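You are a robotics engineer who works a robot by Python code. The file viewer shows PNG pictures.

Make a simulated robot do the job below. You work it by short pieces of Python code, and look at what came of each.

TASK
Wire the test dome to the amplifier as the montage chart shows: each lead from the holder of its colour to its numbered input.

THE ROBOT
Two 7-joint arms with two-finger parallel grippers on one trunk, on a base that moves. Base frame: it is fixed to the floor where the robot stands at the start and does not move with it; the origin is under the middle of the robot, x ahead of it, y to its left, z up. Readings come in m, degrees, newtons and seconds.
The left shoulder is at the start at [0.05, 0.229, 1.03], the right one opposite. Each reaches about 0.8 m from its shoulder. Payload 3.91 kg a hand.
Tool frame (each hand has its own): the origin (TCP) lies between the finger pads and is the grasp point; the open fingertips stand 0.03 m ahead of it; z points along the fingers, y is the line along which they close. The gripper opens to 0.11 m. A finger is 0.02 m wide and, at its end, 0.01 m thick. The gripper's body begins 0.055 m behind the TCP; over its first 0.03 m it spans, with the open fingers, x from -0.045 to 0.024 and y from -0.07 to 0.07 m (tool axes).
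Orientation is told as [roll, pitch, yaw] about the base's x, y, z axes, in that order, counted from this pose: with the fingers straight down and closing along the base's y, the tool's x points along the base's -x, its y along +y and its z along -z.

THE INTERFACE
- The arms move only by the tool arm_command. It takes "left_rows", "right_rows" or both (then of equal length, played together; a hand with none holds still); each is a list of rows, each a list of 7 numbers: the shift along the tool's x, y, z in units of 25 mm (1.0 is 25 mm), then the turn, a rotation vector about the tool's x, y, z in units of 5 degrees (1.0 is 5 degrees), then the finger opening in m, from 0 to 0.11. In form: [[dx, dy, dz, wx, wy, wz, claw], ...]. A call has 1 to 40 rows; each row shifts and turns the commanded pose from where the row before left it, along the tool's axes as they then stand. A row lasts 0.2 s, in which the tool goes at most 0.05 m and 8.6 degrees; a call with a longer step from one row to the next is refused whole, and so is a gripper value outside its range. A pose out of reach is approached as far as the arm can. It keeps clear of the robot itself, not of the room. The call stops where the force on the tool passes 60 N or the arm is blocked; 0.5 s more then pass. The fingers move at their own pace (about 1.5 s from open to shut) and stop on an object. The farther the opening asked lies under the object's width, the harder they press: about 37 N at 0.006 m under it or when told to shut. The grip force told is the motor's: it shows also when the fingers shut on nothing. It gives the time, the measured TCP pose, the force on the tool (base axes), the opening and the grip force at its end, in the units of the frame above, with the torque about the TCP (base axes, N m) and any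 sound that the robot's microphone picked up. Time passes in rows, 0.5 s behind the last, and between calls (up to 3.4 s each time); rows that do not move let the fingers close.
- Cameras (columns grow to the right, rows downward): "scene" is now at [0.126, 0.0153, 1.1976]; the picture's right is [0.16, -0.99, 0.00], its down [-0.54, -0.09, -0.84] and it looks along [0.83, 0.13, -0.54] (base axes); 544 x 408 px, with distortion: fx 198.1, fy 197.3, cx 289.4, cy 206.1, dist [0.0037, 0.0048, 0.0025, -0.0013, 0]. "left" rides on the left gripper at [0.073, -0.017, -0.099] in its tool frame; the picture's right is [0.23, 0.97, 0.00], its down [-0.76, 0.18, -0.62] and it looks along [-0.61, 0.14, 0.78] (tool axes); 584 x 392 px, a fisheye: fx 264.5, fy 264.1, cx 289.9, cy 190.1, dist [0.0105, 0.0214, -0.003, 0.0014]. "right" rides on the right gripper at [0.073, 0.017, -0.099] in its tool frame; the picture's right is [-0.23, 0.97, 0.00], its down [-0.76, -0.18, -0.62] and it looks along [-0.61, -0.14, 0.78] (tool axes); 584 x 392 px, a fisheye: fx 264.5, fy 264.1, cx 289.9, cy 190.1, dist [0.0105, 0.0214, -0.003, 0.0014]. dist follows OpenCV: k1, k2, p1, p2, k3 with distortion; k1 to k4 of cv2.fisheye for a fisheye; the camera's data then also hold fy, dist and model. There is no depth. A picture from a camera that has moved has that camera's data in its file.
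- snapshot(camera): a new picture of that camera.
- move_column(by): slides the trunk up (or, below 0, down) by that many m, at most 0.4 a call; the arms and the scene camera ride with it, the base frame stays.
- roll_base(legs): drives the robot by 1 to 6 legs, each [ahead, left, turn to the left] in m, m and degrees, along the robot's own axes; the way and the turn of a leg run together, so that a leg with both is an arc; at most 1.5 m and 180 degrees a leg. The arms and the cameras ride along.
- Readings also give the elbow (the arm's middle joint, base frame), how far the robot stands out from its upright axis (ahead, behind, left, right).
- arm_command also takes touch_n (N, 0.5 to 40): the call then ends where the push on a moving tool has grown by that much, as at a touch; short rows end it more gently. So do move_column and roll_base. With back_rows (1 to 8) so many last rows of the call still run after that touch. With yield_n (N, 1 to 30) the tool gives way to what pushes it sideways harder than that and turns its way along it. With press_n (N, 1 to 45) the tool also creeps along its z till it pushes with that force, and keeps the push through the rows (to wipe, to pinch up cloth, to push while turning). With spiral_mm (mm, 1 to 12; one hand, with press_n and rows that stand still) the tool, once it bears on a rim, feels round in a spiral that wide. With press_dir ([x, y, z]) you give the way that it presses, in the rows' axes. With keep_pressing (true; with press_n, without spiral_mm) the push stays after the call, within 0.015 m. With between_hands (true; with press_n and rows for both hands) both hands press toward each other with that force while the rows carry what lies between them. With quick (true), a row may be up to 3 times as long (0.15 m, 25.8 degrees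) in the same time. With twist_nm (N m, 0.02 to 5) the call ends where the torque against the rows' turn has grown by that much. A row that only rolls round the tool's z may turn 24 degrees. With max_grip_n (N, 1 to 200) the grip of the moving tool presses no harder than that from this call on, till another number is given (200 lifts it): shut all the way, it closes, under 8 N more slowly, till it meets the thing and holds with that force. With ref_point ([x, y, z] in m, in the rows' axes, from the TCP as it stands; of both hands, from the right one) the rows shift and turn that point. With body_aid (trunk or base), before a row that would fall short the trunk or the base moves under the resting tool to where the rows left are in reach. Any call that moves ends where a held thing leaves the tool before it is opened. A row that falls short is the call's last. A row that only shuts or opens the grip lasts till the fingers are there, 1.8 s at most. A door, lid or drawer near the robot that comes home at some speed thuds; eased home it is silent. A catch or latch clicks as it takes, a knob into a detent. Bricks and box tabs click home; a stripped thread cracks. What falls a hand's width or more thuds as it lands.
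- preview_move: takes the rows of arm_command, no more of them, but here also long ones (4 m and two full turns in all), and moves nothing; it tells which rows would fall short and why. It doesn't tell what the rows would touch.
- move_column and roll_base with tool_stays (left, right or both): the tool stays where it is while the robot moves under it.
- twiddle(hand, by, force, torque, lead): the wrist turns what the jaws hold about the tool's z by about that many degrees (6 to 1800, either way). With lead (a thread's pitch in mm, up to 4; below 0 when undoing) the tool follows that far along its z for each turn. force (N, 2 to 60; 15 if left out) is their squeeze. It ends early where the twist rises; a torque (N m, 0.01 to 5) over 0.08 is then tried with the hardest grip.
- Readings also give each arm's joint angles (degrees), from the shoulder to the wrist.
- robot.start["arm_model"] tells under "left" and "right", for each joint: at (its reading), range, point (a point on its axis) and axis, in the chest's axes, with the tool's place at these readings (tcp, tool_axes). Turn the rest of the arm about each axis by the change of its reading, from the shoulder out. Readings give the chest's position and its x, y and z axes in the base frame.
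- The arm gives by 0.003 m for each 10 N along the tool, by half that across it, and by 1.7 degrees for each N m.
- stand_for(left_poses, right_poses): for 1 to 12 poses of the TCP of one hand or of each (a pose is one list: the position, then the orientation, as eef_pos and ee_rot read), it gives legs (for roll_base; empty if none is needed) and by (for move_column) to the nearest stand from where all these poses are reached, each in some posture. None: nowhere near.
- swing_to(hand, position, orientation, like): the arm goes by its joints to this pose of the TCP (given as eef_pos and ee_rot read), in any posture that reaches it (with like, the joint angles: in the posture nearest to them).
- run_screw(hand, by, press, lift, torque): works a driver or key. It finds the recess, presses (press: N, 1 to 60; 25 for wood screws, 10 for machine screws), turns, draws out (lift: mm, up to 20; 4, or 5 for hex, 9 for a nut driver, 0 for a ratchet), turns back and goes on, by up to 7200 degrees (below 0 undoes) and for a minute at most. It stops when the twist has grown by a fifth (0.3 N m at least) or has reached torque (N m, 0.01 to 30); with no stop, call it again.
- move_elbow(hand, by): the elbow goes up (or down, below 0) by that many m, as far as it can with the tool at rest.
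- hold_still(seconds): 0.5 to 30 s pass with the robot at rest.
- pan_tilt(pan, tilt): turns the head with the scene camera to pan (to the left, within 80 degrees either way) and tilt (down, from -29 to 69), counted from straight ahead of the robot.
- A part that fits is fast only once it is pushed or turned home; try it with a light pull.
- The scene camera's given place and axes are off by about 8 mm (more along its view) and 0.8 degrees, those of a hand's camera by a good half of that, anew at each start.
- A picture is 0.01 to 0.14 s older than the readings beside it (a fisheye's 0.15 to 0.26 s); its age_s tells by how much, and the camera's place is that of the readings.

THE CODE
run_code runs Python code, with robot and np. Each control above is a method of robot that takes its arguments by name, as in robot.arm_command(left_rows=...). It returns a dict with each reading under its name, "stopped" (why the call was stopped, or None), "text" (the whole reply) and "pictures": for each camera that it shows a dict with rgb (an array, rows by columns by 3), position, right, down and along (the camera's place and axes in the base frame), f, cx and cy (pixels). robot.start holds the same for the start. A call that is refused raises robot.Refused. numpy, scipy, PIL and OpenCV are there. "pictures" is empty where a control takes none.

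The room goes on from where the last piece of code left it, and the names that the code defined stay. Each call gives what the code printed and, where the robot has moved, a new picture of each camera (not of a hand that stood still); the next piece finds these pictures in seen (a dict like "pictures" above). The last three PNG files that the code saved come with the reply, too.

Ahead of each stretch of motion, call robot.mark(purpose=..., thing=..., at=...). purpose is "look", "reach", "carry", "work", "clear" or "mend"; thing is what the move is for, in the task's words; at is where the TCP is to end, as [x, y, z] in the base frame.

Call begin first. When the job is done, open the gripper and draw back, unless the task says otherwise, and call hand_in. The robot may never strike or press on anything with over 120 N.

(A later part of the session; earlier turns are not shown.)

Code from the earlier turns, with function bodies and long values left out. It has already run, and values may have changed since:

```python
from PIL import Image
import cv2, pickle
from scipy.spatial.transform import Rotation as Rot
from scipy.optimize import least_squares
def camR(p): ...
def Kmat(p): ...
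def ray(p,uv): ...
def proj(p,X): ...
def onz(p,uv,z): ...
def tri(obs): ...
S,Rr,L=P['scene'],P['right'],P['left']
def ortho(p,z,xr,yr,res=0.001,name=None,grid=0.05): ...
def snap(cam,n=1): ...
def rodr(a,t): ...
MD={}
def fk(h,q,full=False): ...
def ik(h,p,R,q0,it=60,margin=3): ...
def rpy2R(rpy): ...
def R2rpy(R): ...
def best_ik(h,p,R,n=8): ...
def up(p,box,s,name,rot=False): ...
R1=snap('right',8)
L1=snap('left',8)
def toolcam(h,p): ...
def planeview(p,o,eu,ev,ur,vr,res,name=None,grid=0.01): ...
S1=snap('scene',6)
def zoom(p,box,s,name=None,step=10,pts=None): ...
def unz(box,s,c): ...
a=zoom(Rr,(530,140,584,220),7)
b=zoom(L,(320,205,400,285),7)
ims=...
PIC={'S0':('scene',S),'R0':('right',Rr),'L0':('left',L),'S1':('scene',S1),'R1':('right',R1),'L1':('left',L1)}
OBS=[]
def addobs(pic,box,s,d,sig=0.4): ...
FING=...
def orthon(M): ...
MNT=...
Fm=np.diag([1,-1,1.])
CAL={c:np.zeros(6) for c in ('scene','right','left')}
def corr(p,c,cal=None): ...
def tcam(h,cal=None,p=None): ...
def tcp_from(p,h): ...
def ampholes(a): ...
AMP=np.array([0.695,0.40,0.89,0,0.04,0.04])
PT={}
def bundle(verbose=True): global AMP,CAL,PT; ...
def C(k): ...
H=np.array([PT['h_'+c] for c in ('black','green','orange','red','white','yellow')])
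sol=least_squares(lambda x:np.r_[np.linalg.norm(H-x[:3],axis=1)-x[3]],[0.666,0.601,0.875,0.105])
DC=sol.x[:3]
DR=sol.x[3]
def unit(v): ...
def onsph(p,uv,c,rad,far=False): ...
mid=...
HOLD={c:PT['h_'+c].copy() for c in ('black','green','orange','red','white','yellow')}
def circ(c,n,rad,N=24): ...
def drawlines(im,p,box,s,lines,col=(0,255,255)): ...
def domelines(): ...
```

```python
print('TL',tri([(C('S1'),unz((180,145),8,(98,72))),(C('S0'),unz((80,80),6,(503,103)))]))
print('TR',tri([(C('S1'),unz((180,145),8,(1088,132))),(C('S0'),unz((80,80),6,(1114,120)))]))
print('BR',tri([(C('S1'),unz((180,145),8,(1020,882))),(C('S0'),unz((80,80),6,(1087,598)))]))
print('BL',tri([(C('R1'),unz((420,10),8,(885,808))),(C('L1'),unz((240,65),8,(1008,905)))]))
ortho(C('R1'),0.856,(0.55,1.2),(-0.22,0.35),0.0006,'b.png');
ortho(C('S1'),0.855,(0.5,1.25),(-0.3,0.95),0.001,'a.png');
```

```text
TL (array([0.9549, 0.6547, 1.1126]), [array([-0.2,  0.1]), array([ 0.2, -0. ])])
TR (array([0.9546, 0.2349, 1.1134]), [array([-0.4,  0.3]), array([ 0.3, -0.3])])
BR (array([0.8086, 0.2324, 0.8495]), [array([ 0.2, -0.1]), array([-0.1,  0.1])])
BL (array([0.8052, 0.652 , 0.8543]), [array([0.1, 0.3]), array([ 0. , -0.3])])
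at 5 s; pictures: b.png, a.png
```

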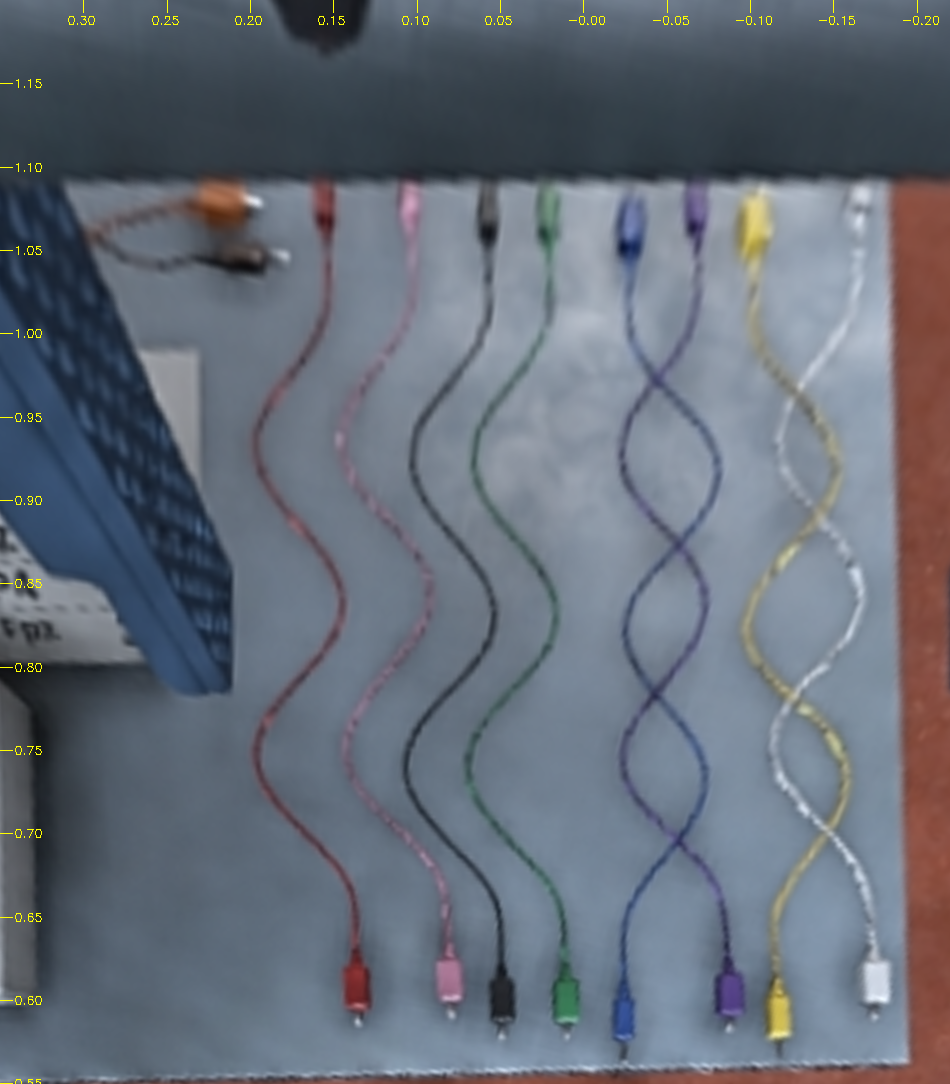

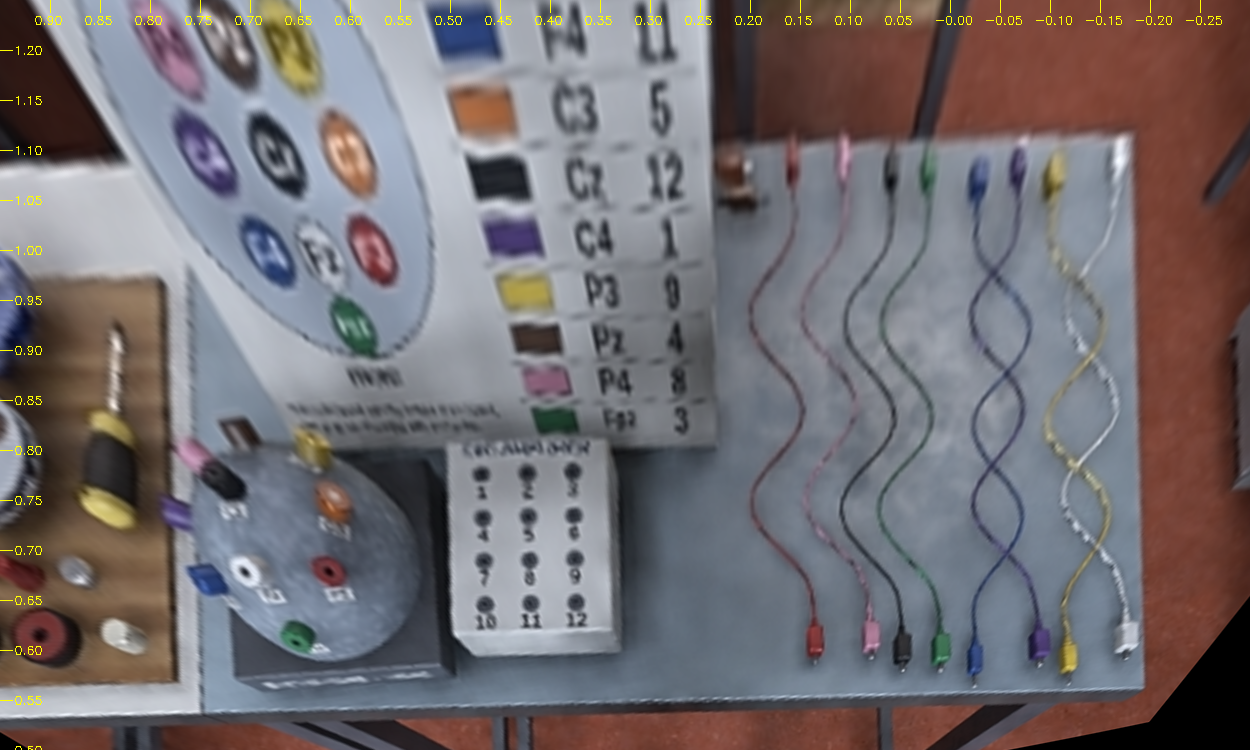

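```python
robot.mark(purpose="look",thing="leads on the table",at=[0.606,0.049,1.274])
r=robot.pan_tilt(pan=0,tilt=60)
print(r['text'])
```

```text
time_s: 6.2
left_eef_pos: [0.5271, 0.3775, 1.3213]
left_ee_rot: [0.0, 0.0, 0.5]
left_contact_force: [-0.6, -0.5, 0.1]
left_moment: [-0.01, -0.02, -0.01]
left_width: 0.1099
left_gripper_force: 0.0
left_joint angles: [140.3, 41.0, -87.6, 99.7, -43.0, 115.1, -109.3]
left_elbow: [0.4222, 0.6245, 1.3685]
right_eef_pos: [0.6059, 0.0502, 1.273]
right_ee_rot: [0.0, 0.0, 0.2]
right_contact_force: [-0.4, 0.4, 0.6]
right_moment: [0.01, -0.03, -0.03]
right_width: 0.1099
right_gripper_force: 0.0
right_joint angles: [123.3, 36.3, -80.5, 94.0, -58.5, 115.2, -112.7]
right_elbow: [0.4879, -0.192, 1.3252]
trunk travel left (down, up): [-0.4, 0.103]
robot x, y, heading: [0.2175, 0.2022, 0.3]
stands out: [0.431, 0.295, 0.479, 0.463]
chest position: [0.2186, 0.2036, 1.1809]
chest axes: [[1.0, 0.0062, 0.0], [-0.0062, 1.0, 0.0], [0.0, 0.0, 1.0]]
head pan, tilt: [0.1, 60.0]
at 6 s; pictures: scene
```

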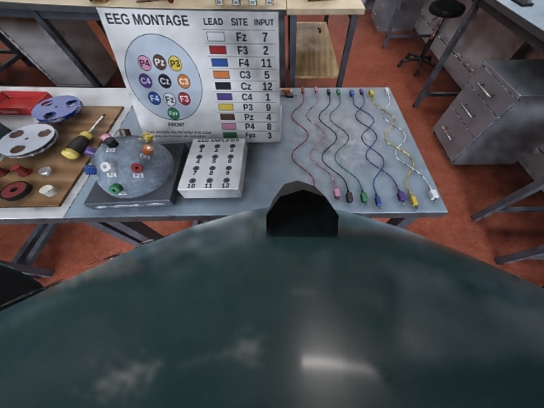

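```python
S2=seen['scene']; print(S2['position'])
from scipy.spatial.transform import Slerp
ZT=0.850; ALPHA=np.radians(40); UP=np.array([0,0,1.])
def gripR(d,u,al=None):
    al=ALPHA if al is None else al
    d=unit(d);u=unit(np.array(u,float)-d*(np.array(u,float)@d))
    z=np.cos(al)*d-np.sin(al)*u; x=np.sin(al)*d+np.cos(al)*u
    return np.stack([x,np.cross(z,x),z],1)
def pickpose(front,d,al=None,back=0.0025,gap=0.0012):
    al=ALPHA if al is None else al
    R=gripR(d,UP,al); low=np.array([front[0],front[1],ZT+gap])-unit(d)*(0.02*np.sin(al)+back)
    return low-R@np.array([-0.01,0,0.03]),R
def inspose(hole,n,u,off=0.0):
    R=gripR(-n,u); d=-unit(n); uu=R@np.array([np.cos(ALPHA),0,-np.sin(ALPHA)])
    low=hole+n*off-d*(0.02*np.sin(ALPHA)+0.0025)-uu*0.005
    return low-R@np.array([-0.01,0,0.03]),R
def toc(p,R,st):
    Rz=rodr([0,0,1],np.radians(st[2])); return Rz.T@(p-np.array([st[0],st[1],st[3]])),Rz.T@R
def marg(h,q): 
    m=MD[h]['rng']; return np.minimum(q-m[:,0],m[:,1]-q)
def ik_opt(h,p,R,q0,steps=25):
    q,ep,er=ik(h,p,R,q0,margin=1)
    if ep>1e-3 or er>0.5: return q,ep,er
    m=MD[h]['rng']; mid=m.mean(1); half=(m[:,1]-m[:,0])/2
    cost=lambda q:(((q-mid)/half)**6).sum()
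    st=6.
    for k in range(steps):
        pp,RR,pts,axs=fk(h,q,True); J=np.r_[np.cross(axs,pp-pts).T,0.2*axs.T]; nv=np.linalg.svd(J)[2][-1]
        g=(6*((q-mid)/half)**5/half)@nv
        q2,e1,e2=ik(h,p,R,q-np.sign(g)*nv*st,margin=1,it=8)
        if e1<1e-3 and e2<0.5 and cost(q2)<cost(q): q=q2
        else:
            st/=2
            if st<1: break
    return q,0,0
def allik(h,p,R,st,n=10):
    pc,Rc=toc(p,R,st); out=[]
    for q in best_ik(h,pc,Rc,n):
        q=ik_opt(h,pc,Rc,q)[0]
        if not any(np.abs(q-o).max()<25 for o in out): out.append(q)
    return sorted(out,key=lambda q:-marg(h,q).min())
def show(h,p,R,st,n=10):
    for q in allik(h,p,R,st,n)[:4]:
        e=fk(h,q,True)[2][3]; e=rodr([0,0,1],np.radians(st[2]))@e+np.array([st[0],st[1],st[3]])
        print('  ',h,q.round(0),'marg %.0f'%marg(h,q).min(),'elbow',e.round(2))
for st in ([0.3,0.25,0,1.18],[0.3,0.25,0,1.10]):
    print(st)
    show('left',*pickpose([0.595,0.136],[-1,0,0]),st)
    show('right',*pickpose([1.087,0.155],[1,0,0]),st)
st=[0.2,0.47,0,1.18]
for az in (-90,-135,180):
    print('amp',az); show('right',*inspose(PT[2],UP,[np.cos(np.radians(az)),np.sin(np.radians(az)),0]),st)
n=unit(HOLD['red']-DC)
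for u in ([0,0,1],[-1,1,1],[-1,1,0]):
    print('dome',u); show('left',*inspose(HOLD['red'],n,u),st)
```

```text
[0.3205 0.2051 1.3071]
[0.3, 0.25, 0, 1.18]
   left [  68.  -13.  -93.   48.  117. -101.   63.] marg 10 elbow [0.63 0.39 1.07]
   left [  72.  -13. -100.   48.  -55.   98. -119.] marg 10 elbow [0.63 0.39 1.09]
   right [  71.    0.  -86.   27.   39.  -35. -129.] marg 23 elbow [0.64 0.04 1.08]
   right [  75.   -0. -104.   27. -127.   31.   57.] marg 23 elbow [0.65 0.04 1.1 ]
   right [ 60. -19.  28.  27. 139.  34.  10.] marg 4 elbow [0.62 0.11 1.05]
[0.3, 0.25, 0, 1.1]
   left [  78.  -10.  -92.   58.  127. -102.   71.] marg 13 elbow [0.65 0.41 1.04]
   left [  82.  -10.  -98.   58.  -47.   99. -111.] marg 13 elbow [0.65 0.4  1.05]
   right [  79.    7.  -88.   42.   44.  -45. -127.] marg 30 elbow [0.65 0.   1.04]
   right [  84.    7. -101.   42. -127.   41.   58.] marg 30 elbow [0.66 0.   1.06]
   right [ 59. -18.  11.  42. 154.  51.   8.] marg 5 elbow [0.61 0.11 0.97]
amp -90
   right [ 74.  35. -84.  76. -68.  59. 120.] marg 52 elbow [0.51 0.08 1.11]
   right [ 62.  32. -63.  76.  97. -70. -57.] marg 45 elbow [0.49 0.09 1.06]
amp -135
   right [ 57.  39. -67. 103.  56. -57.  15.] marg 41 elbow [0.47 0.06 1.05]
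   right [  88.   40. -107.  103. -117.   36. -148.] marg 24 elbow [0.5  0.06 1.16]
   right [  28.   12.  -22.  103. -146.   85.  167.] marg 5 elbow [0.41 0.19 0.92]
amp 180
   right [ 71.  27. -88. 105.  32. -81.  82.] marg 34 elbow [0.52 0.12 1.09]
   right [  89.   25. -109.  105. -139.   71.  -84.] marg 25 elbow [0.54 0.13 1.17]
   right [  20.  -11.  -23.  105.  163.   91. -162.] marg 1 elbow [0.37 0.31 0.9 ]
dome [0, 0, 1]
   left [ 103.   24. -106.  109.  -86.   81.  131.] marg 34 elbow [0.53 0.81 1.24]
   left [ 101.   25. -103.  109.   92.  -83.  -49.] marg 32 elbow [0.53 0.81 1.23]
dome [-1, 1, 1]
   left [ 66.  36. -82. 137.  31. -96.   7.] marg 7 elbow [0.49 0.87 1.08]
   left [  43.   29.  -60.  137. -160.  105.  168.] marg 4 elbow [0.45 0.84 0.98]
dome [-1, 1, 0]
   left [  2.   5. -43. 138. -30. -90. -30.] marg 6 elbow [0.28 0.71 0.87]
at 6 s; pictures: none, as the robot has not moved
```

```python
qL=np.array([80,-10,-98,55,-50,99,-113.]); qR=np.array([84,7,-101,42,-127,41,58.])
for xb in (0.26,0.30):
  for zs in (1.08,1.13):
    for hd in (-10,0,10):
      s=''
      for dy in (-0.05,0,0.05,0.1):
        st=[xb,0.14+dy,hd,zs]
        a,e1,_=ik_opt('left',*toc(*pickpose([0.595,0.136],[-1,0,0]),st),qL); b,e2,_=ik_opt('right',*toc(*pickpose([1.087,0.155],[1,0,0]),st),qR)
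        s+=' | dy%.2f L%3.0f R%3.0f'%(dy,marg('left',a).min() if e1<1e-3 else -1,marg('right',b).min() if e2<1e-3 else -1)
      print(xb,zs,hd,s)
```

```text
0.26 1.08 -10  | dy-0.05 L 18 R -1 | dy0.00 L 19 R -1 | dy0.05 L 19 R -1 | dy0.10 L 18 R -1
0.26 1.08 0  | dy-0.05 L 15 R -1 | dy0.00 L 14 R -1 | dy0.05 L 12 R -1 | dy0.10 L 10 R -1
0.26 1.08 10  | dy-0.05 L  8 R -1 | dy0.00 L  7 R  6 | dy0.05 L  3 R 32 | dy0.10 L -1 R 39
0.26 1.13 -10  | dy-0.05 L 20 R -1 | dy0.00 L 21 R -1 | dy0.05 L 20 R -1 | dy0.10 L 18 R -1
0.26 1.13 0  | dy-0.05 L 16 R -1 | dy0.00 L 16 R -1 | dy0.05 L 14 R -1 | dy0.10 L  8 R -1
0.26 1.13 10  | dy-0.05 L  9 R -1 | dy0.00 L  8 R -1 | dy0.05 L  1 R 24 | dy0.10 L -1 R 36
0.3 1.08 -10  | dy-0.05 L 23 R -1 | dy0.00 L 24 R -1 | dy0.05 L 24 R -1 | dy0.10 L 23 R -1
0.3 1.08 0  | dy-0.05 L 19 R -1 | dy0.00 L 19 R -1 | dy0.05 L 19 R 19 | dy0.10 L 15 R 29
0.3 1.08 10  | dy-0.05 L 14 R 20 | dy0.00 L 14 R 32 | dy0.05 L 10 R 32 | dy0.10 L -1 R 30
0.3 1.13 -10  | dy-0.05 L 24 R -1 | dy0.00 L 25 R -1 | dy0.05 L 26 R -1 | dy0.10 L 24 R -1
0.3 1.13 0  | dy-0.05 L 21 R -1 | dy0.00 L 21 R -1 | dy0.05 L 20 R 15 | dy0.10 L 14 R 26
0.3 1.13 10  | dy-0.05 L 15 R 16 | dy0.00 L 14 R 29 | dy0.05 L  9 R 29 | dy0.10 L -1 R 26
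at 6 s; pictures: none, as the robot has not moved
```

```python
def sdbox(X,c,half,R=np.eye(3)):
    q=np.abs((X-c)@R)-half; return np.linalg.norm(np.maximum(q,0),axis=1)+np.minimum(q.max(1),0)
cv_=unit([0.955-0.807,0,1.113-0.85]); CHR=np.stack([np.cross([0,1,0],cv_),[0,1,0],cv_],1)
DONE_H=[];DONE_A=[]
def sdseg(X,a,b):
    t=np.clip((X-a)@(b-a)/((b-a)@(b-a)),0,1); return np.linalg.norm(X-a-np.outer(t,b-a),axis=1)
def sd(X,skip=()):
    d={'table':sdbox(X,np.array([0.83,0.6,0.82]),np.array([0.28,0.8,0.03])),
       'chart':sdbox(X,np.array([0.881,0.444,0.9815]),np.array([0.004,0.212,0.152]),CHR),
       'amp':sdbox(X,np.array([0.683,0.405,0.872]),np.array([0.09,0.069,0.022])),
       'plate':sdbox(X,np.array([0.666,0.6,0.863]),np.array([0.105,0.105,0.013])),
       'side':sdbox(X,np.array([0.8,1.0,0.87]),np.array([0.24,0.22,0.03])),
       'dome':np.linalg.norm(X-DC,axis=1)-0.09}
    for c,Hh in HOLD.items():
        n=unit(Hh-DC); d['h'+c]=sdseg(X,Hh-n*0.014,Hh+n*(0.03 if c in DONE_H else -0.008))-0.01
    for k in DONE_A: d['a%d'%k]=sdseg(X,PT[k],PT[k]+UP*0.032)-0.007
    return {k:v for k,v in d.items() if k not in skip}
def boxpts(x,y,z,n=(3,5,3)):
    return np.array(np.meshgrid(np.linspace(*x,n[0]),np.linspace(*y,n[1]),np.linspace(*z,n[2]))).reshape(3,-1).T
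def grippts(h,w):
    s=1 if h=='right' else -1
    f=[boxpts((-0.01,0.01),(sg*w/2,sg*(w/2+0.01)),(-0.05,0.03),(3,2,9)) for sg in (1,-1)]
    body=np.r_[boxpts((-0.045,0.024),(-0.07,0.07),(-0.085,-0.055),(4,8,2)),boxpts((-0.045,0.04),(-0.07,0.07),(-0.15,-0.1),(3,6,3))]
    cam=boxpts((0.055,0.095),(s*0.017-0.025,s*0.017+0.025),(-0.135,-0.09),(3,3,3))
    return {'fing':np.concatenate(f),'body':body,'cam':cam}
def clear(h,p,R,w=0.02,q=None,st=None,skip=()):
    out={}
    for k,X in grippts(h,w).items():
        d=sd(X@R.T+p,skip); b=min(d,key=lambda a:d[a].min()); out[k]=(round(float(d[b].min()),3),b)
    X=[p-R[:,2]*t for t in (0.15,0.19)]
    if q is not None:
        pts=fk(h,q,True)[2]@rodr([0,0,1],np.radians(st[2])).T+np.array([st[0],st[1],st[3]])
        X+=list(np.linspace(pts[5],pts[3],7))+list(np.linspace(pts[3],pts[1],5))
    d=sd(np.array(X),skip); b=min(d,key=lambda a:d[a].min()); out['arm']=(round(float(d[b].min()-0.05),3),b)
    return out
def fkw(h,q,st):
    p,R=fk(h,q); Rz=rodr([0,0,1],np.radians(st[2])); return Rz@p+np.array([st[0],st[1],st[3]]),Rz@R
st=[0.30,0.22,0.3,1.12]
pg,Rg=pickpose([1.087,0.155],[1,0,0]); ppre=pg+np.array([-0.02,-0.025,0.08])
qb,e,_=ik_opt('right',*toc(ppre,Rg,st),[79,7,-88,42,44,-45,-127.]); print(qb,e)
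qa=np.array(r['right_joint angles'])
for t in np.linspace(0,1,11):
    q=qa+(qb-qa)*t; p,R=fkw('right',q,st); print(round(t,1),p.round(3),clear('right',p,R,0.11,q,st))
print(clear('right',pg,Rg,0.025,qb,st))
```

```text
[  84.8064   13.405   -87.9567   56.0197   45.3428  -54.2378 -123.0174] 0
0.0 [0.687 0.065 1.214] {'fing': (0.276, 'chart'), 'body': (0.286, 'chart'), 'cam': (0.392, 'chart'), 'arm': (0.285, 'table')}
0.1 [0.695 0.136 1.207] {'fing': (0.261, 'chart'), 'body': (0.266, 'chart'), 'cam': (0.37, 'chart'), 'arm': (0.285, 'table')}
0.2 [0.708 0.2   1.22 ] {'fing': (0.242, 'chart'), 'body': (0.24, 'chart'), 'cam': (0.345, 'chart'), 'arm': (0.278, 'chart')}
0.3 [0.737 0.249 1.247] {'fing': (0.23, 'chart'), 'body': (0.208, 'chart'), 'cam': (0.318, 'chart'), 'arm': (0.243, 'chart')}
0.4 [0.786 0.278 1.274] {'fing': (0.212, 'chart'), 'body': (0.178, 'chart'), 'cam': (0.288, 'chart'), 'arm': (0.208, 'chart')}
0.5 [0.853 0.285 1.285] {'fing': (0.174, 'chart'), 'body': (0.144, 'chart'), 'cam': (0.251, 'chart'), 'arm': (0.17, 'chart')}
0.6 [0.927 0.272 1.27 ] {'fing': (0.127, 'chart'), 'body': (0.099, 'chart'), 'cam': (0.207, 'chart'), 'arm': (0.131, 'chart')}
0.7 [0.995 0.243 1.224] {'fing': (0.076, 'chart'), 'body': (0.045, 'chart'), 'cam': (0.156, 'chart'), 'arm': (0.093, 'chart')}
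0.8 [1.042 0.205 1.148] {'fing': (0.024, 'chart'), 'body': (0.008, 'chart'), 'cam': (0.107, 'chart'), 'arm': (0.063, 'chart')}
0.9 [1.057 0.165 1.055] {'fing': (0.052, 'chart'), 'body': (0.02, 'chart'), 'cam': (0.085, 'chart'), 'arm': (0.052, 'chart')}
1.0 [1.035 0.13  0.958] {'fing': (0.081, 'table'), 'body': (0.032, 'chart'), 'cam': (0.096, 'chart'), 'arm': (0.052, 'chart')}
{'fing': (0.001, 'table'), 'body': (0.029, 'table'), 'cam': (0.103, 'chart'), 'arm': (0.028, 'chart')}
at 6 s; pictures: none, as the robot has not moved
```

```python
st0=[0.2184,0.2033,0.35,1.18]
def tow(pc,Rc,st):
    Rz=rodr([0,0,1],np.radians(st[2])); return Rz@pc+np.array([st[0],st[1],st[3]]),Rz@Rc
pR=pg+np.array([-0.04,-0.06,0.10])
pcR,RcR=toc(pR,Rg,st); qbR,e,_=ik_opt('right',pcR,RcR,qb); print(qbR,e)
for t in np.linspace(0,1,11):
    q=qa+(qbR-qa)*t; p,R=fkw('right',q,st0); print(round(t,1),p.round(3),clear('right',p,R,0.11,q,st0))
print(clear('right',pR,Rg,0.11,qbR,st))
pn,Rn=pickpose([0.595,0.136],[-1,0,0]); pL=np.array([0.60,0.40,1.10])
pcL,RcL=toc(pL,Rn,st); qbL,e,_=ik_opt('left',pcL,RcL,[78,-10,-92,58,127,-102,71.]); print(qbL,e)
qaL=np.array(r['left_joint angles'])
for t in np.linspace(0,1,11):
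    q=qaL+(qbL-qaL)*t; p,R=fkw('left',q,st0); print(round(t,1),p.round(3),clear('left',p,R,0.11,q,st0))
print(clear('left',pL,Rn,0.11,qbL,st))
```

```text
[  86.9866   22.2391  -88.518    67.7047   46.4869  -57.1264 -121.4778] 0
0.0 [0.605 0.049 1.274] {'fing': (0.376, 'chart'), 'body': (0.387, 'chart'), 'cam': (0.493, 'chart'), 'arm': (0.381, 'table')}
0.1 [0.61  0.117 1.266] {'fing': (0.364, 'table'), 'body': (0.371, 'chart'), 'cam': (0.476, 'chart'), 'arm': (0.376, 'table')}
0.2 [0.619 0.178 1.28 ] {'fing': (0.35, 'chart'), 'body': (0.348, 'chart'), 'cam': (0.454, 'chart'), 'arm': (0.372, 'table')}
0.3 [0.644 0.223 1.307] {'fing': (0.34, 'chart'), 'body': (0.321, 'chart'), 'cam': (0.431, 'chart'), 'arm': (0.354, 'chart')}
0.4 [0.69  0.249 1.336] {'fing': (0.326, 'chart'), 'body': (0.295, 'chart'), 'cam': (0.404, 'chart'), 'arm': (0.322, 'chart')}
0.5 [0.753 0.252 1.35 ] {'fing': (0.291, 'chart'), 'body': (0.263, 'chart'), 'cam': (0.37, 'chart'), 'arm': (0.288, 'chart')}
0.6 [0.826 0.235 1.338] {'fing': (0.24, 'chart'), 'body': (0.218, 'chart'), 'cam': (0.325, 'chart'), 'arm': (0.251, 'chart')}
0.7 [0.893 0.203 1.295] {'fing': (0.172, 'chart'), 'body': (0.166, 'chart'), 'cam': (0.272, 'chart'), 'arm': (0.215, 'chart')}
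0.8 [0.94  0.162 1.223] {'fing': (0.09, 'chart'), 'body': (0.117, 'chart'), 'cam': (0.215, 'chart'), 'arm': (0.182, 'chart')}
0.9 [0.955 0.118 1.132] {'fing': (0.045, 'chart'), 'body': (0.09, 'chart'), 'cam': (0.169, 'chart'), 'arm': (0.16, 'chart')}
1.0 [0.934 0.079 1.038] {'fing': (0.088, 'chart'), 'body': (0.088, 'chart'), 'cam': (0.155, 'chart'), 'arm': (0.148, 'chart')}
{'fing': (0.096, 'chart'), 'body': (0.067, 'chart'), 'cam': (0.129, 'chart'), 'arm': (0.089, 'chart')}
[ 114.0116   42.3438 -102.3818  102.6318  153.4314 -114.       68.4049] 0
0.0 [0.525 0.376 1.322] {'fing': (0.365, 'hred'), 'body': (0.433, 'hblack'), 'cam': (0.509, 'hred'), 'arm': (0.363, 'hwhite')}
0.1 [0.5   0.292 1.33 ] {'fing': (0.398, 'amp'), 'body': (0.424, 'hred'), 'cam': (0.54, 'hred'), 'arm': (0.357, 'hwhite')}
0.2 [0.491 0.228 1.382] {'fing': (0.478, 'amp'), 'body': (0.459, 'chart'), 'cam': (0.563, 'chart'), 'arm': (0.351, 'hwhite')}
0.3 [0.527 0.196 1.447] {'fing': (0.471, 'chart'), 'body': (0.427, 'chart'), 'cam': (0.514, 'chart'), 'arm': (0.345, 'hwhite')}
0.4 [0.607 0.195 1.481] {'fing': (0.43, 'chart'), 'body': (0.409, 'chart'), 'cam': (0.439, 'chart'), 'arm': (0.339, 'hwhite')}
0.5 [0.699 0.215 1.454] {'fing': (0.365, 'chart'), 'body': (0.355, 'chart'), 'cam': (0.34, 'chart'), 'arm': (0.33, 'hwhite')}
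0.6 [0.76  0.245 1.367] {'fing': (0.282, 'chart'), 'body': (0.319, 'chart'), 'cam': (0.285, 'chart'), 'arm': (0.321, 'hwhite')}
0.7 [0.757 0.275 1.255] {'fing': (0.181, 'chart'), 'body': (0.245, 'chart'), 'cam': (0.292, 'chart'), 'arm': (0.312, 'hwhite')}
0.8 [0.692 0.304 1.166] {'fing': (0.192, 'chart'), 'body': (0.223, 'chart'), 'cam': (0.301, 'horange'), 'arm': (0.296, 'chart')}
0.9 [0.596 0.339 1.134] {'fing': (0.191, 'amp'), 'body': (0.23, 'horange'), 'cam': (0.327, 'horange'), 'arm': (0.288, 'hblack')}
1.0 [0.518 0.384 1.16 ] {'fing': (0.236, 'hred'), 'body': (0.23, 'hred'), 'cam': (0.351, 'hred'), 'arm': (0.271, 'hblack')}
{'fing': (0.149, 'hred'), 'body': (0.156, 'horange'), 'cam': (0.274, 'horange'), 'arm': (0.182, 'chart')}
at 6 s; pictures: none, as the robot has not moved
```

```python
RL=rpy2R([0,25,0]); pL=np.array([0.65,0.37,1.10])
pcL,RcL=toc(pL,RL,st); qbL,e,_=ik_opt('left',pcL,RcL,[100,20,-95,90,127,-102,71.]); print(qbL,e)
p0,R0_=tow(pcR,RcR,st0)
robot.mark(purpose="reach",thing="red lead's slim plug",at=pR.round(3).tolist())
r=robot.swing_to(hand='right',position=p0.tolist(),orientation=R2rpy(R0_).tolist(),like=qbR.tolist())
print(r['stopped'],r['right_eef_pos'],r['right_joint angles'],r['chest position'])
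p0,R0_=tow(pcL,RcL,st0)
robot.mark(purpose="reach",thing="red lead's electrode",at=pL.round(3).tolist())
r=robot.swing_to(hand='left',position=p0.tolist(),orientation=R2rpy(R0_).tolist(),like=qbL.tolist())
print(r['text'])
```

```text
[ 120.3402   37.6643 -101.0761  101.161   137.3928 -104.6294   65.1434] 0
None [0.9346, 0.0801, 1.0385] [86.9, 22.5, -88.4, 68.1, 46.6, -57.1, -121.6] [0.2186, 0.2036, 1.1807]
time_s: 17.0
left_eef_pos: [0.5677, 0.3542, 1.1596]
left_ee_rot: [0.1, 25.0, 0.1]
left_contact_force: [1.0, -1.0, 0.6]
left_moment: [0.02, -0.01, 0.0]
left_width: 0.1099
left_gripper_force: 0.1
left_joint angles: [118.2, 38.0, -98.1, 101.4, 136.4, -105.8, 66.8]
left_elbow: [0.4942, 0.6122, 1.2951]
right_eef_pos: [0.9349, 0.0799, 1.0388]
right_ee_rot: [0.0, 50.0, -179.7]
right_contact_force: [0.4, 0.0, -0.1]
right_moment: [0.02, -0.02, 0.03]
right_width: 0.1099
right_gripper_force: 0.1
right_joint angles: [85.5, 22.5, -85.7, 68.0, 45.2, -58.1, -123.0]
right_elbow: [0.5653, -0.1234, 1.1586]
trunk travel left (down, up): [-0.4, 0.103]
robot x, y, heading: [0.2175, 0.2022, 0.3]
stands out: [0.743, 0.295, 0.468, 0.394]
chest position: [0.219, 0.2049, 1.1797]
chest axes: [[1.0, 0.0062, 0.0002], [-0.0062, 1.0, -0.0001], [-0.0002, 0.0001, 1.0]]
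head pan, tilt: [0.0, 60.0]
at 17 s; pictures: scene, right, left
```

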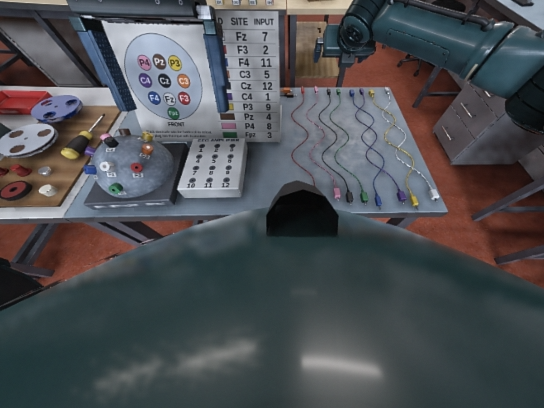

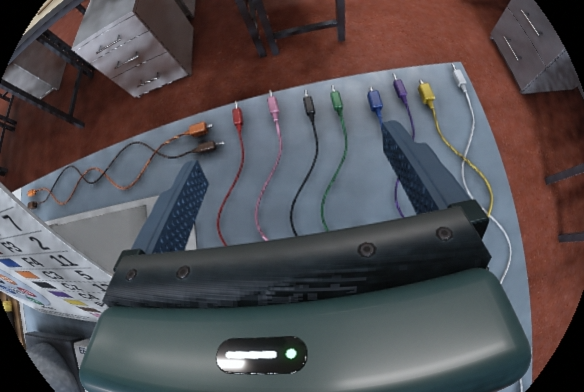

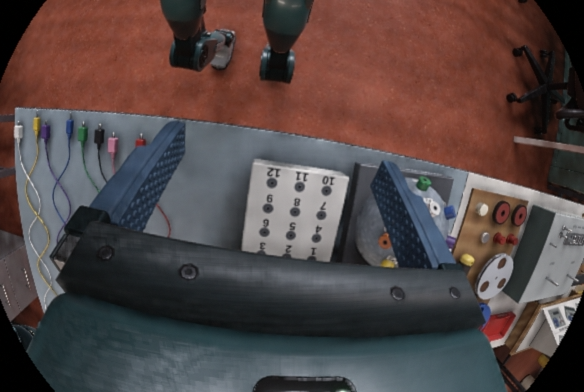

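```python
PIC['R2']=('right',snap('right',3));PIC['L2']=('left',snap('left',3));PIC['S2']=('scene',snap('scene',3))
for z in (0.1,0.3,0.5,0.6):
    print(z,onz(C('L2'),(185,68),z),onz(C('L2'),(277,81),z),onz(C('L2'),(220,69),z))
up(PIC['L2'][1],(140,0,340,110),6,'a.png')
ortho(C('R2'),0.856,(0.88,1.14),(-0.22,0.74),0.0006,'b.png');
up(PIC['S2'][1],(300,0,460,100),7,'c.png')
print(PIC['R2'][1]['position'],PIC['L2'][1]['position'])
```

```text
0.1 [ 0.3433 -0.0639  0.1   ] [0.3422 0.3547 0.1   ] [0.3293 0.0971 0.1   ]
0.3 [0.377 0.005 0.3  ] [0.3761 0.3523 0.3   ] [0.3654 0.1385 0.3   ]
0.5 [0.4106 0.0739 0.5   ] [0.4099 0.3499 0.5   ] [0.4014 0.18   0.5   ]
0.6 [0.4275 0.1083 0.6   ] [0.4268 0.3487 0.6   ] [0.4194 0.2008 0.6   ]
[0.9053 0.0619 1.1584] [0.5431 0.3368 1.2796]
at 17 s; pictures: a.png, b.png, c.png
```

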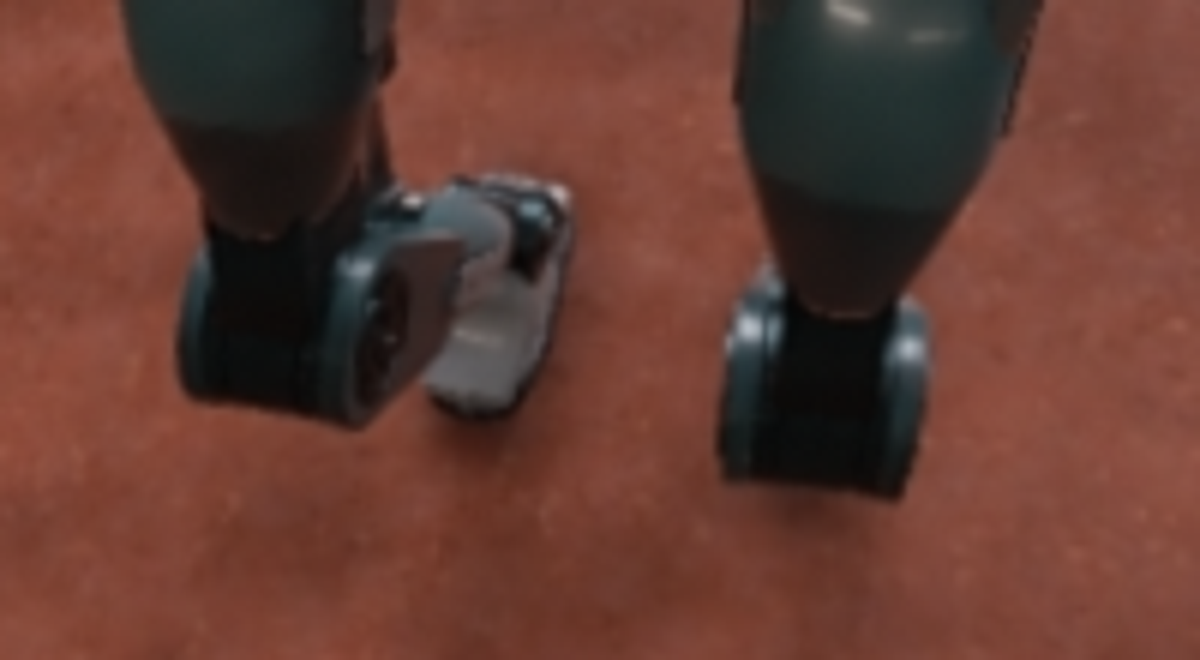

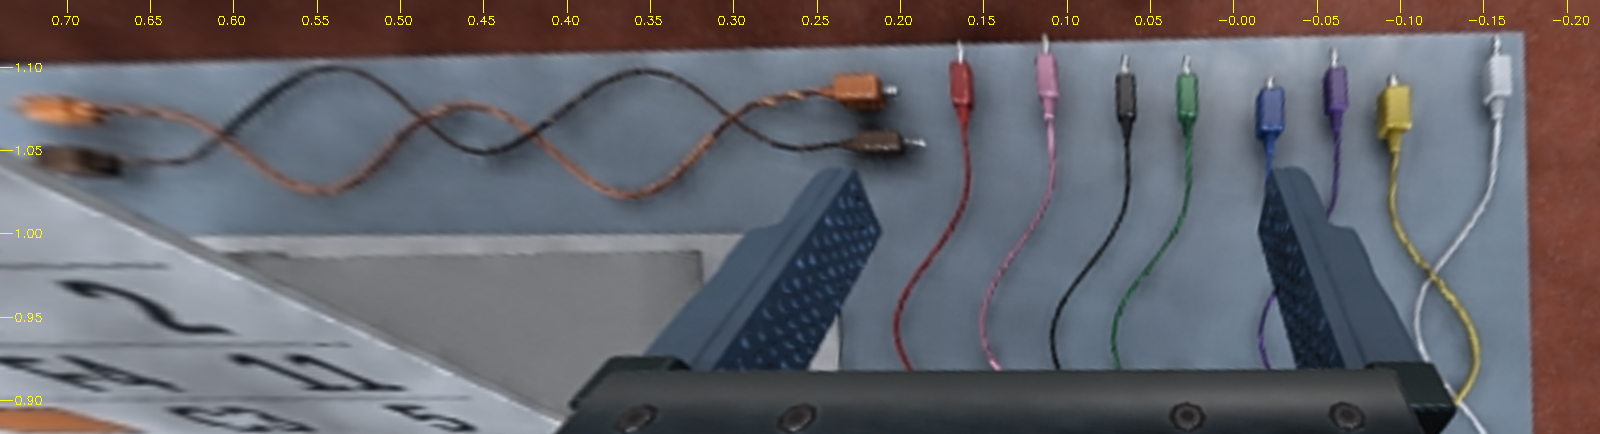

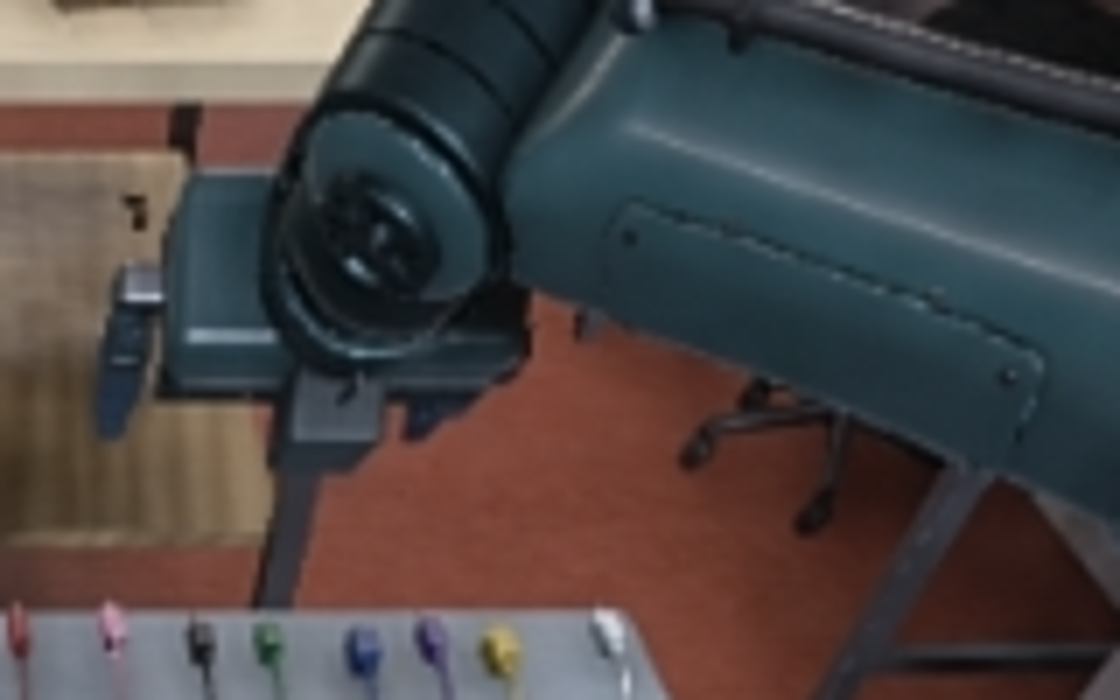

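```python
zoom(PIC['R2'][1],(180,55,480,185),5,'a.png');
zoom(PIC['R2'][1],(20,110,230,215),7,'b.png');
a=zoom(PIC['S2'][1],(275,75,400,110),11); b=zoom(PIC['S1'][1],(305,198,430,228),11); c=zoom(PIC['R1'][1],(270,200,395,240),11)
Image.fromarray(np.vstack([a,b,c])).save('c.png')
```

```text
at 17 s; pictures: a.png, b.png, c.png
```

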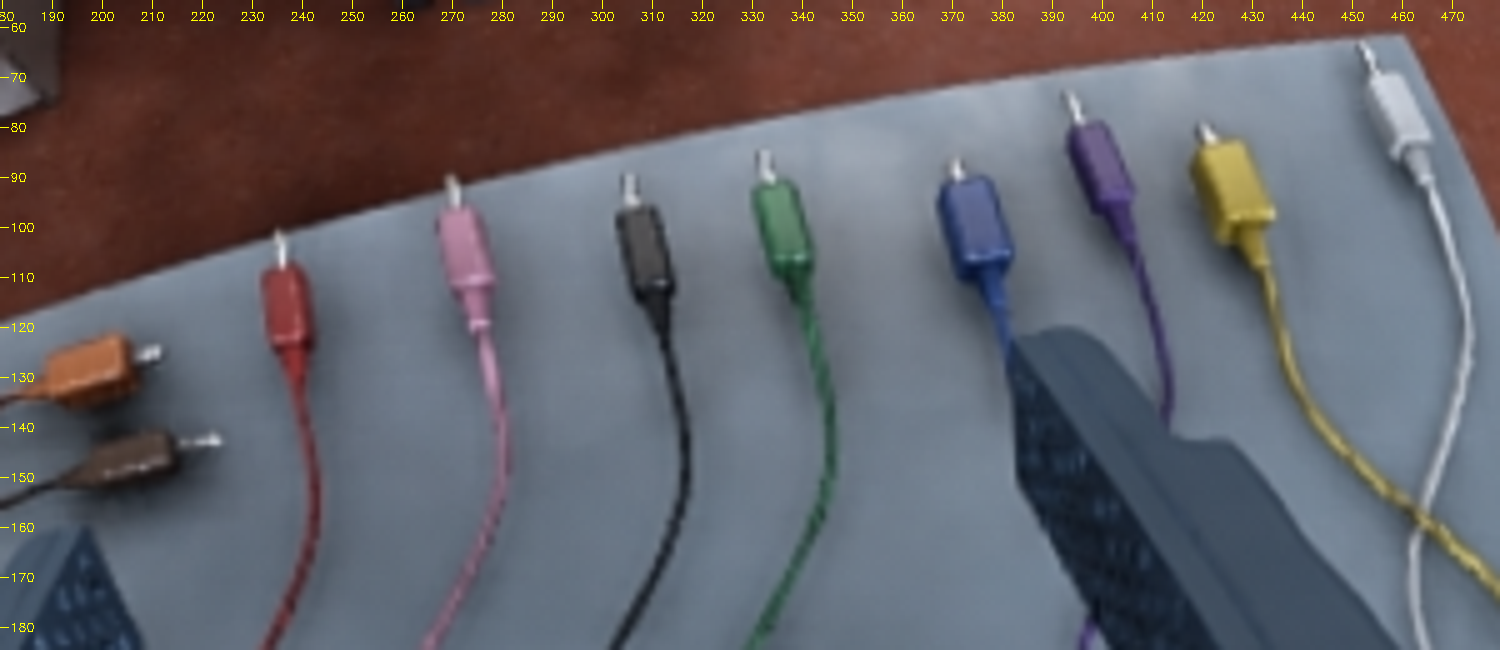

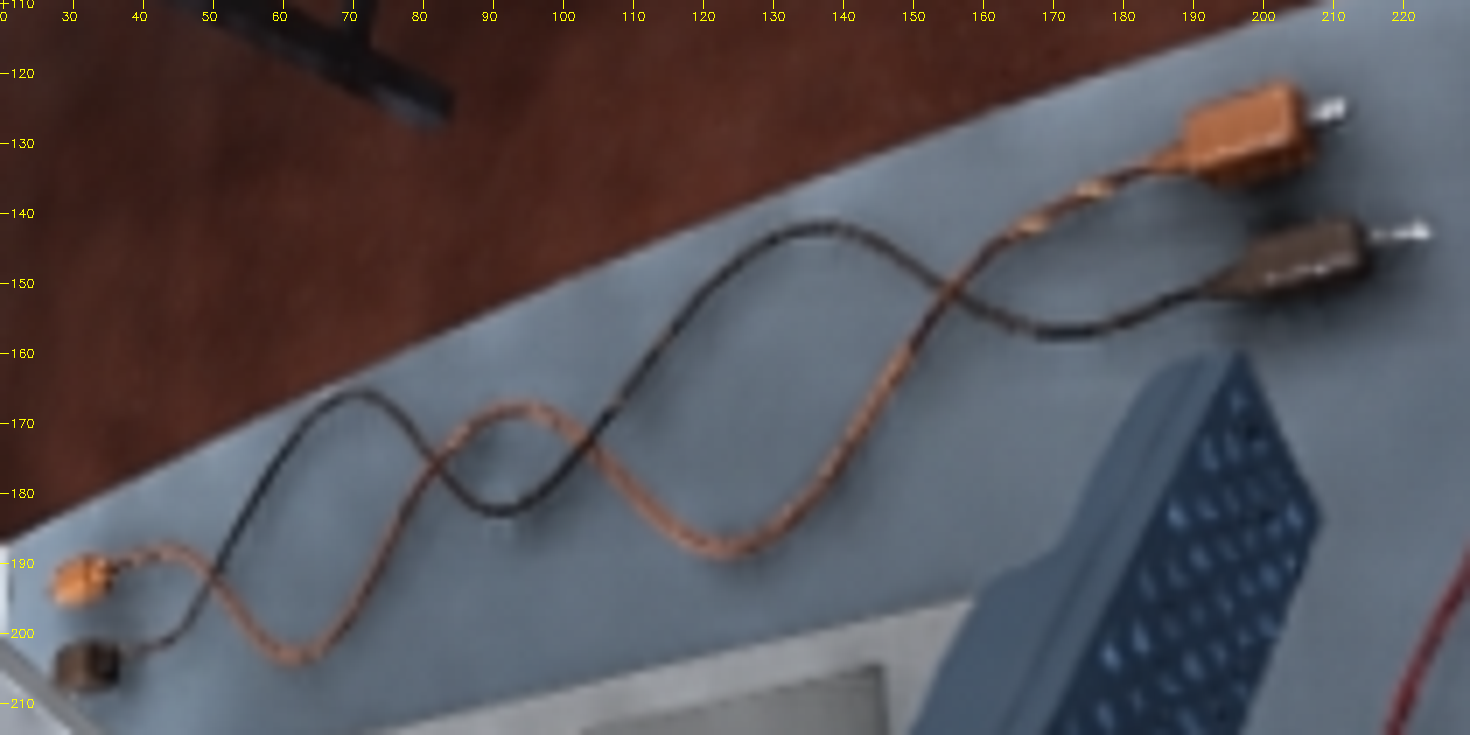

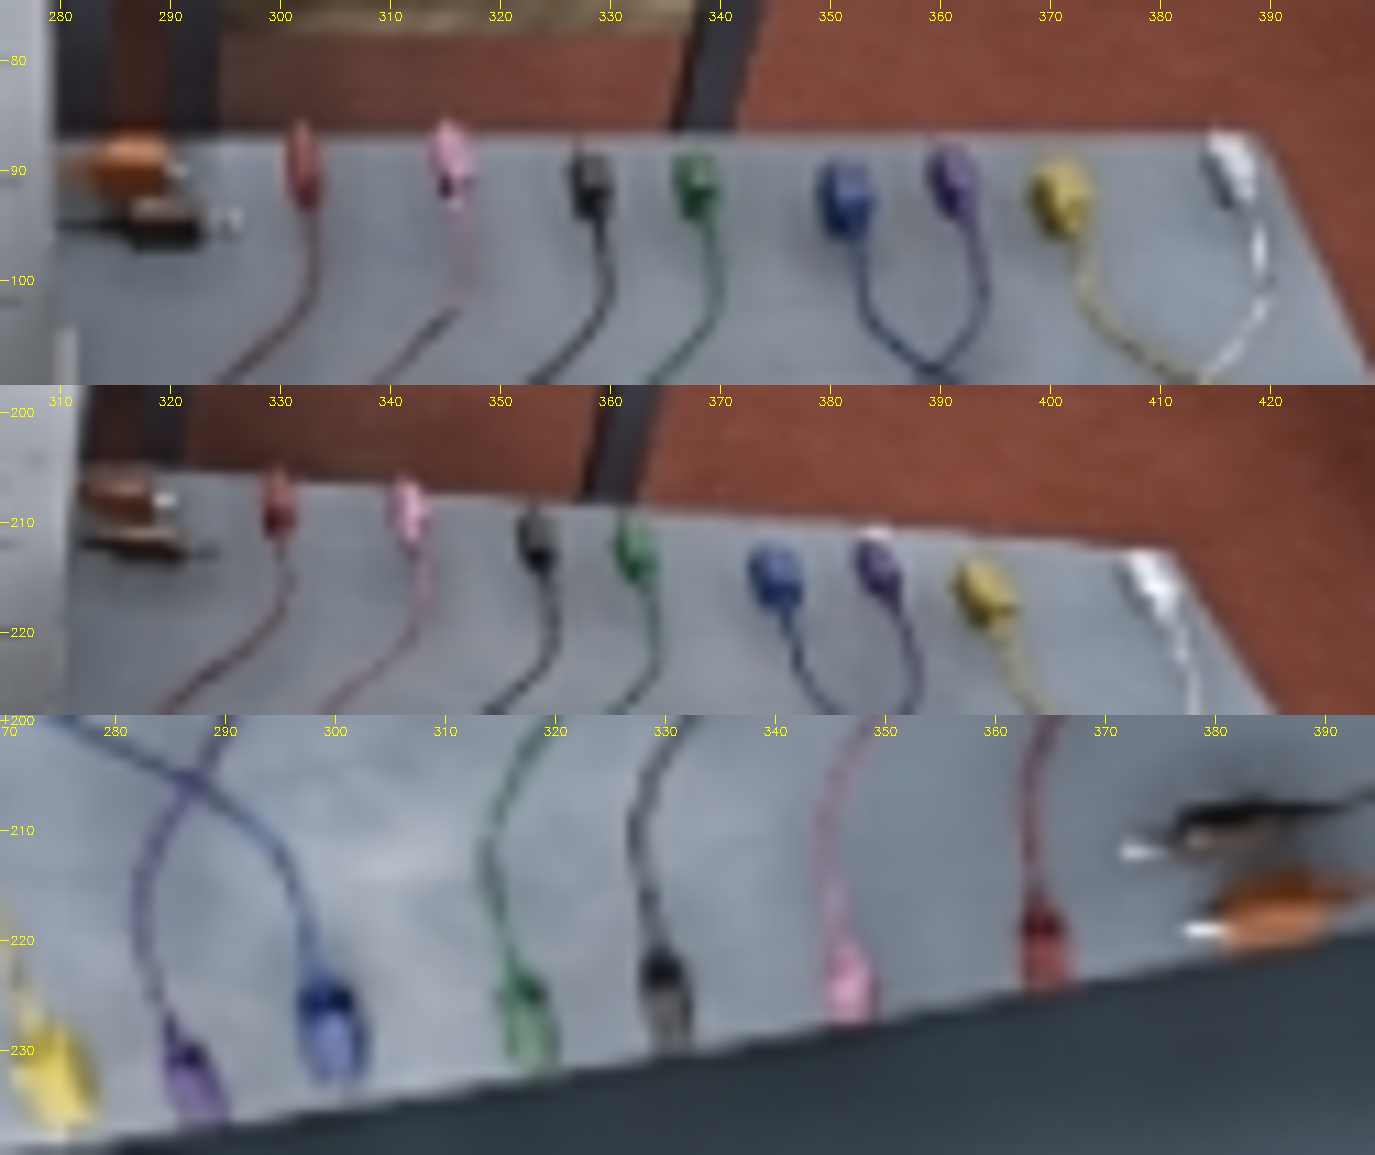

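```python
addobs('R2',(180,55),5,{'f_red':(287,308),'f_pink':(465,249),'f_black':(645,251),'f_green':(783,227),'f_blue':(976,227),'f_purple':(1101,168),'f_yellow':(1233,190),'f_white':(1400,115),'f_orange':(90,371),'f_brown':(133,460),'tc2':(1405,35)},0.6)
addobs('S2',(275,75),11,{'f_red':(304,172),'f_pink':(452,163),'f_black':(592,187),'f_green':(695,185),'f_blue':(846,199),'f_purple':(953,182),'f_yellow':(1062,197),'f_white':(1232,165),'f_orange':(128,168),'f_brown':(165,224),'tc2':(1262,131)},0.6)
addobs('S1',(305,198),11,{k:(v[0],v[1]-385) for k,v in {'f_red':(279,506),'f_pink':(409,512),'f_black':(538,546),'f_green':(635,556),'f_blue':(776,577),'f_purple':(879,566),'f_yellow':(986,593),'f_white':(1150,580),'tc2':(1173,549)}.items()},0.6)
addobs('R1',(270,200),11,{k:(v[0],v[1]-715) for k,v in {'f_blue':(333,1032),'f_yellow':(54,1084),'f_orange':(1276,912),'f_brown':(1226,830)}.items()},0.7)
def blob(p,uv,rad):
    g=p['rgb'].astype(float).mean(2); uv=np.array(uv,float)
    for it in range(6):
        x0,y0=np.round(uv).astype(int); n=int(rad*1.6)+2
        if x0-n<0 or y0-n<0 or x0+n>=g.shape[1] or y0+n>=g.shape[0]: return None
        yy,xx=np.mgrid[y0-n:y0+n+1,x0-n:x0+n+1]; a=g[y0-n:y0+n+1,x0-n:x0+n+1]; rr=np.hypot(xx-uv[0],yy-uv[1])
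        bg=np.percentile(a,80); fg=np.percentile(a[rr<rad],30); w=np.clip((bg-a)/(bg-fg+1e-6)-0.25,0,0.6)*np.clip(rad*1.15+0.5-rr,0,1)
        if w.sum()<1: return None
        uv=np.array([(w*xx).sum(),(w*yy).sum()])/w.sum()
    return uv
def autoamp(k,holes,sig=0.3,add=True):
    q=C(k); got={}
    for n in holes:
        u0=proj(q,PT[n]); rad=np.linalg.norm(proj(q,circ(PT[n],UP,0.0072))-u0,axis=1).max()
        u=blob(q,u0,rad)
        if u is not None:
            got[n]=u
            if add: OBS.append((k,n,u,sig))
            print(k,n,(u-u0).round(1),end='; ')
    print(); return got
g=autoamp('L2',[4,5,6,7,8,9,10,11,12]); g2=autoamp('S2',range(1,13),0.4)
zoom(PIC['L2'][1],(240,150,470,275),6,'a.png',pts=list(g.values()));
zoom(PIC['L2'][1],(5,100,165,175),9,'b.png');
zoom(PIC['S2'][1],(80,120,260,215),8,'c.png',pts=list(g2.values()));
```

```text
L2 4 [ 1.5 -0.7]; L2 5 [ 1.5 -0.8]; L2 6 [ 1.5 -0.7]; L2 7 [ 1.3 -0.6]; L2 8 [ 1.3 -0.6]; L2 9 [ 1.5 -0.5]; L2 10 [ 1.4 -0.6]; L2 11 [ 1.5 -0.6]; L2 12 [ 1.5 -0.5]; 
S2 1 [-0.6  0.6]; S2 2 [-0.6  0.6]; S2 3 [-0.5  0.6]; S2 4 [-0.5  0.7]; S2 5 [-0.4  0.6]; S2 6 [-0.4  0.6]; S2 7 [-0.4  0.9]; S2 8 [-0.4  0.7]; S2 9 [-0.2  0.6]; S2 10 [-0.1  1. ]; S2 11 [-0.2  0.8]; S2 12 [-0.1  0.7];
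at 17 s; pictures: a.png, b.png, c.png
```

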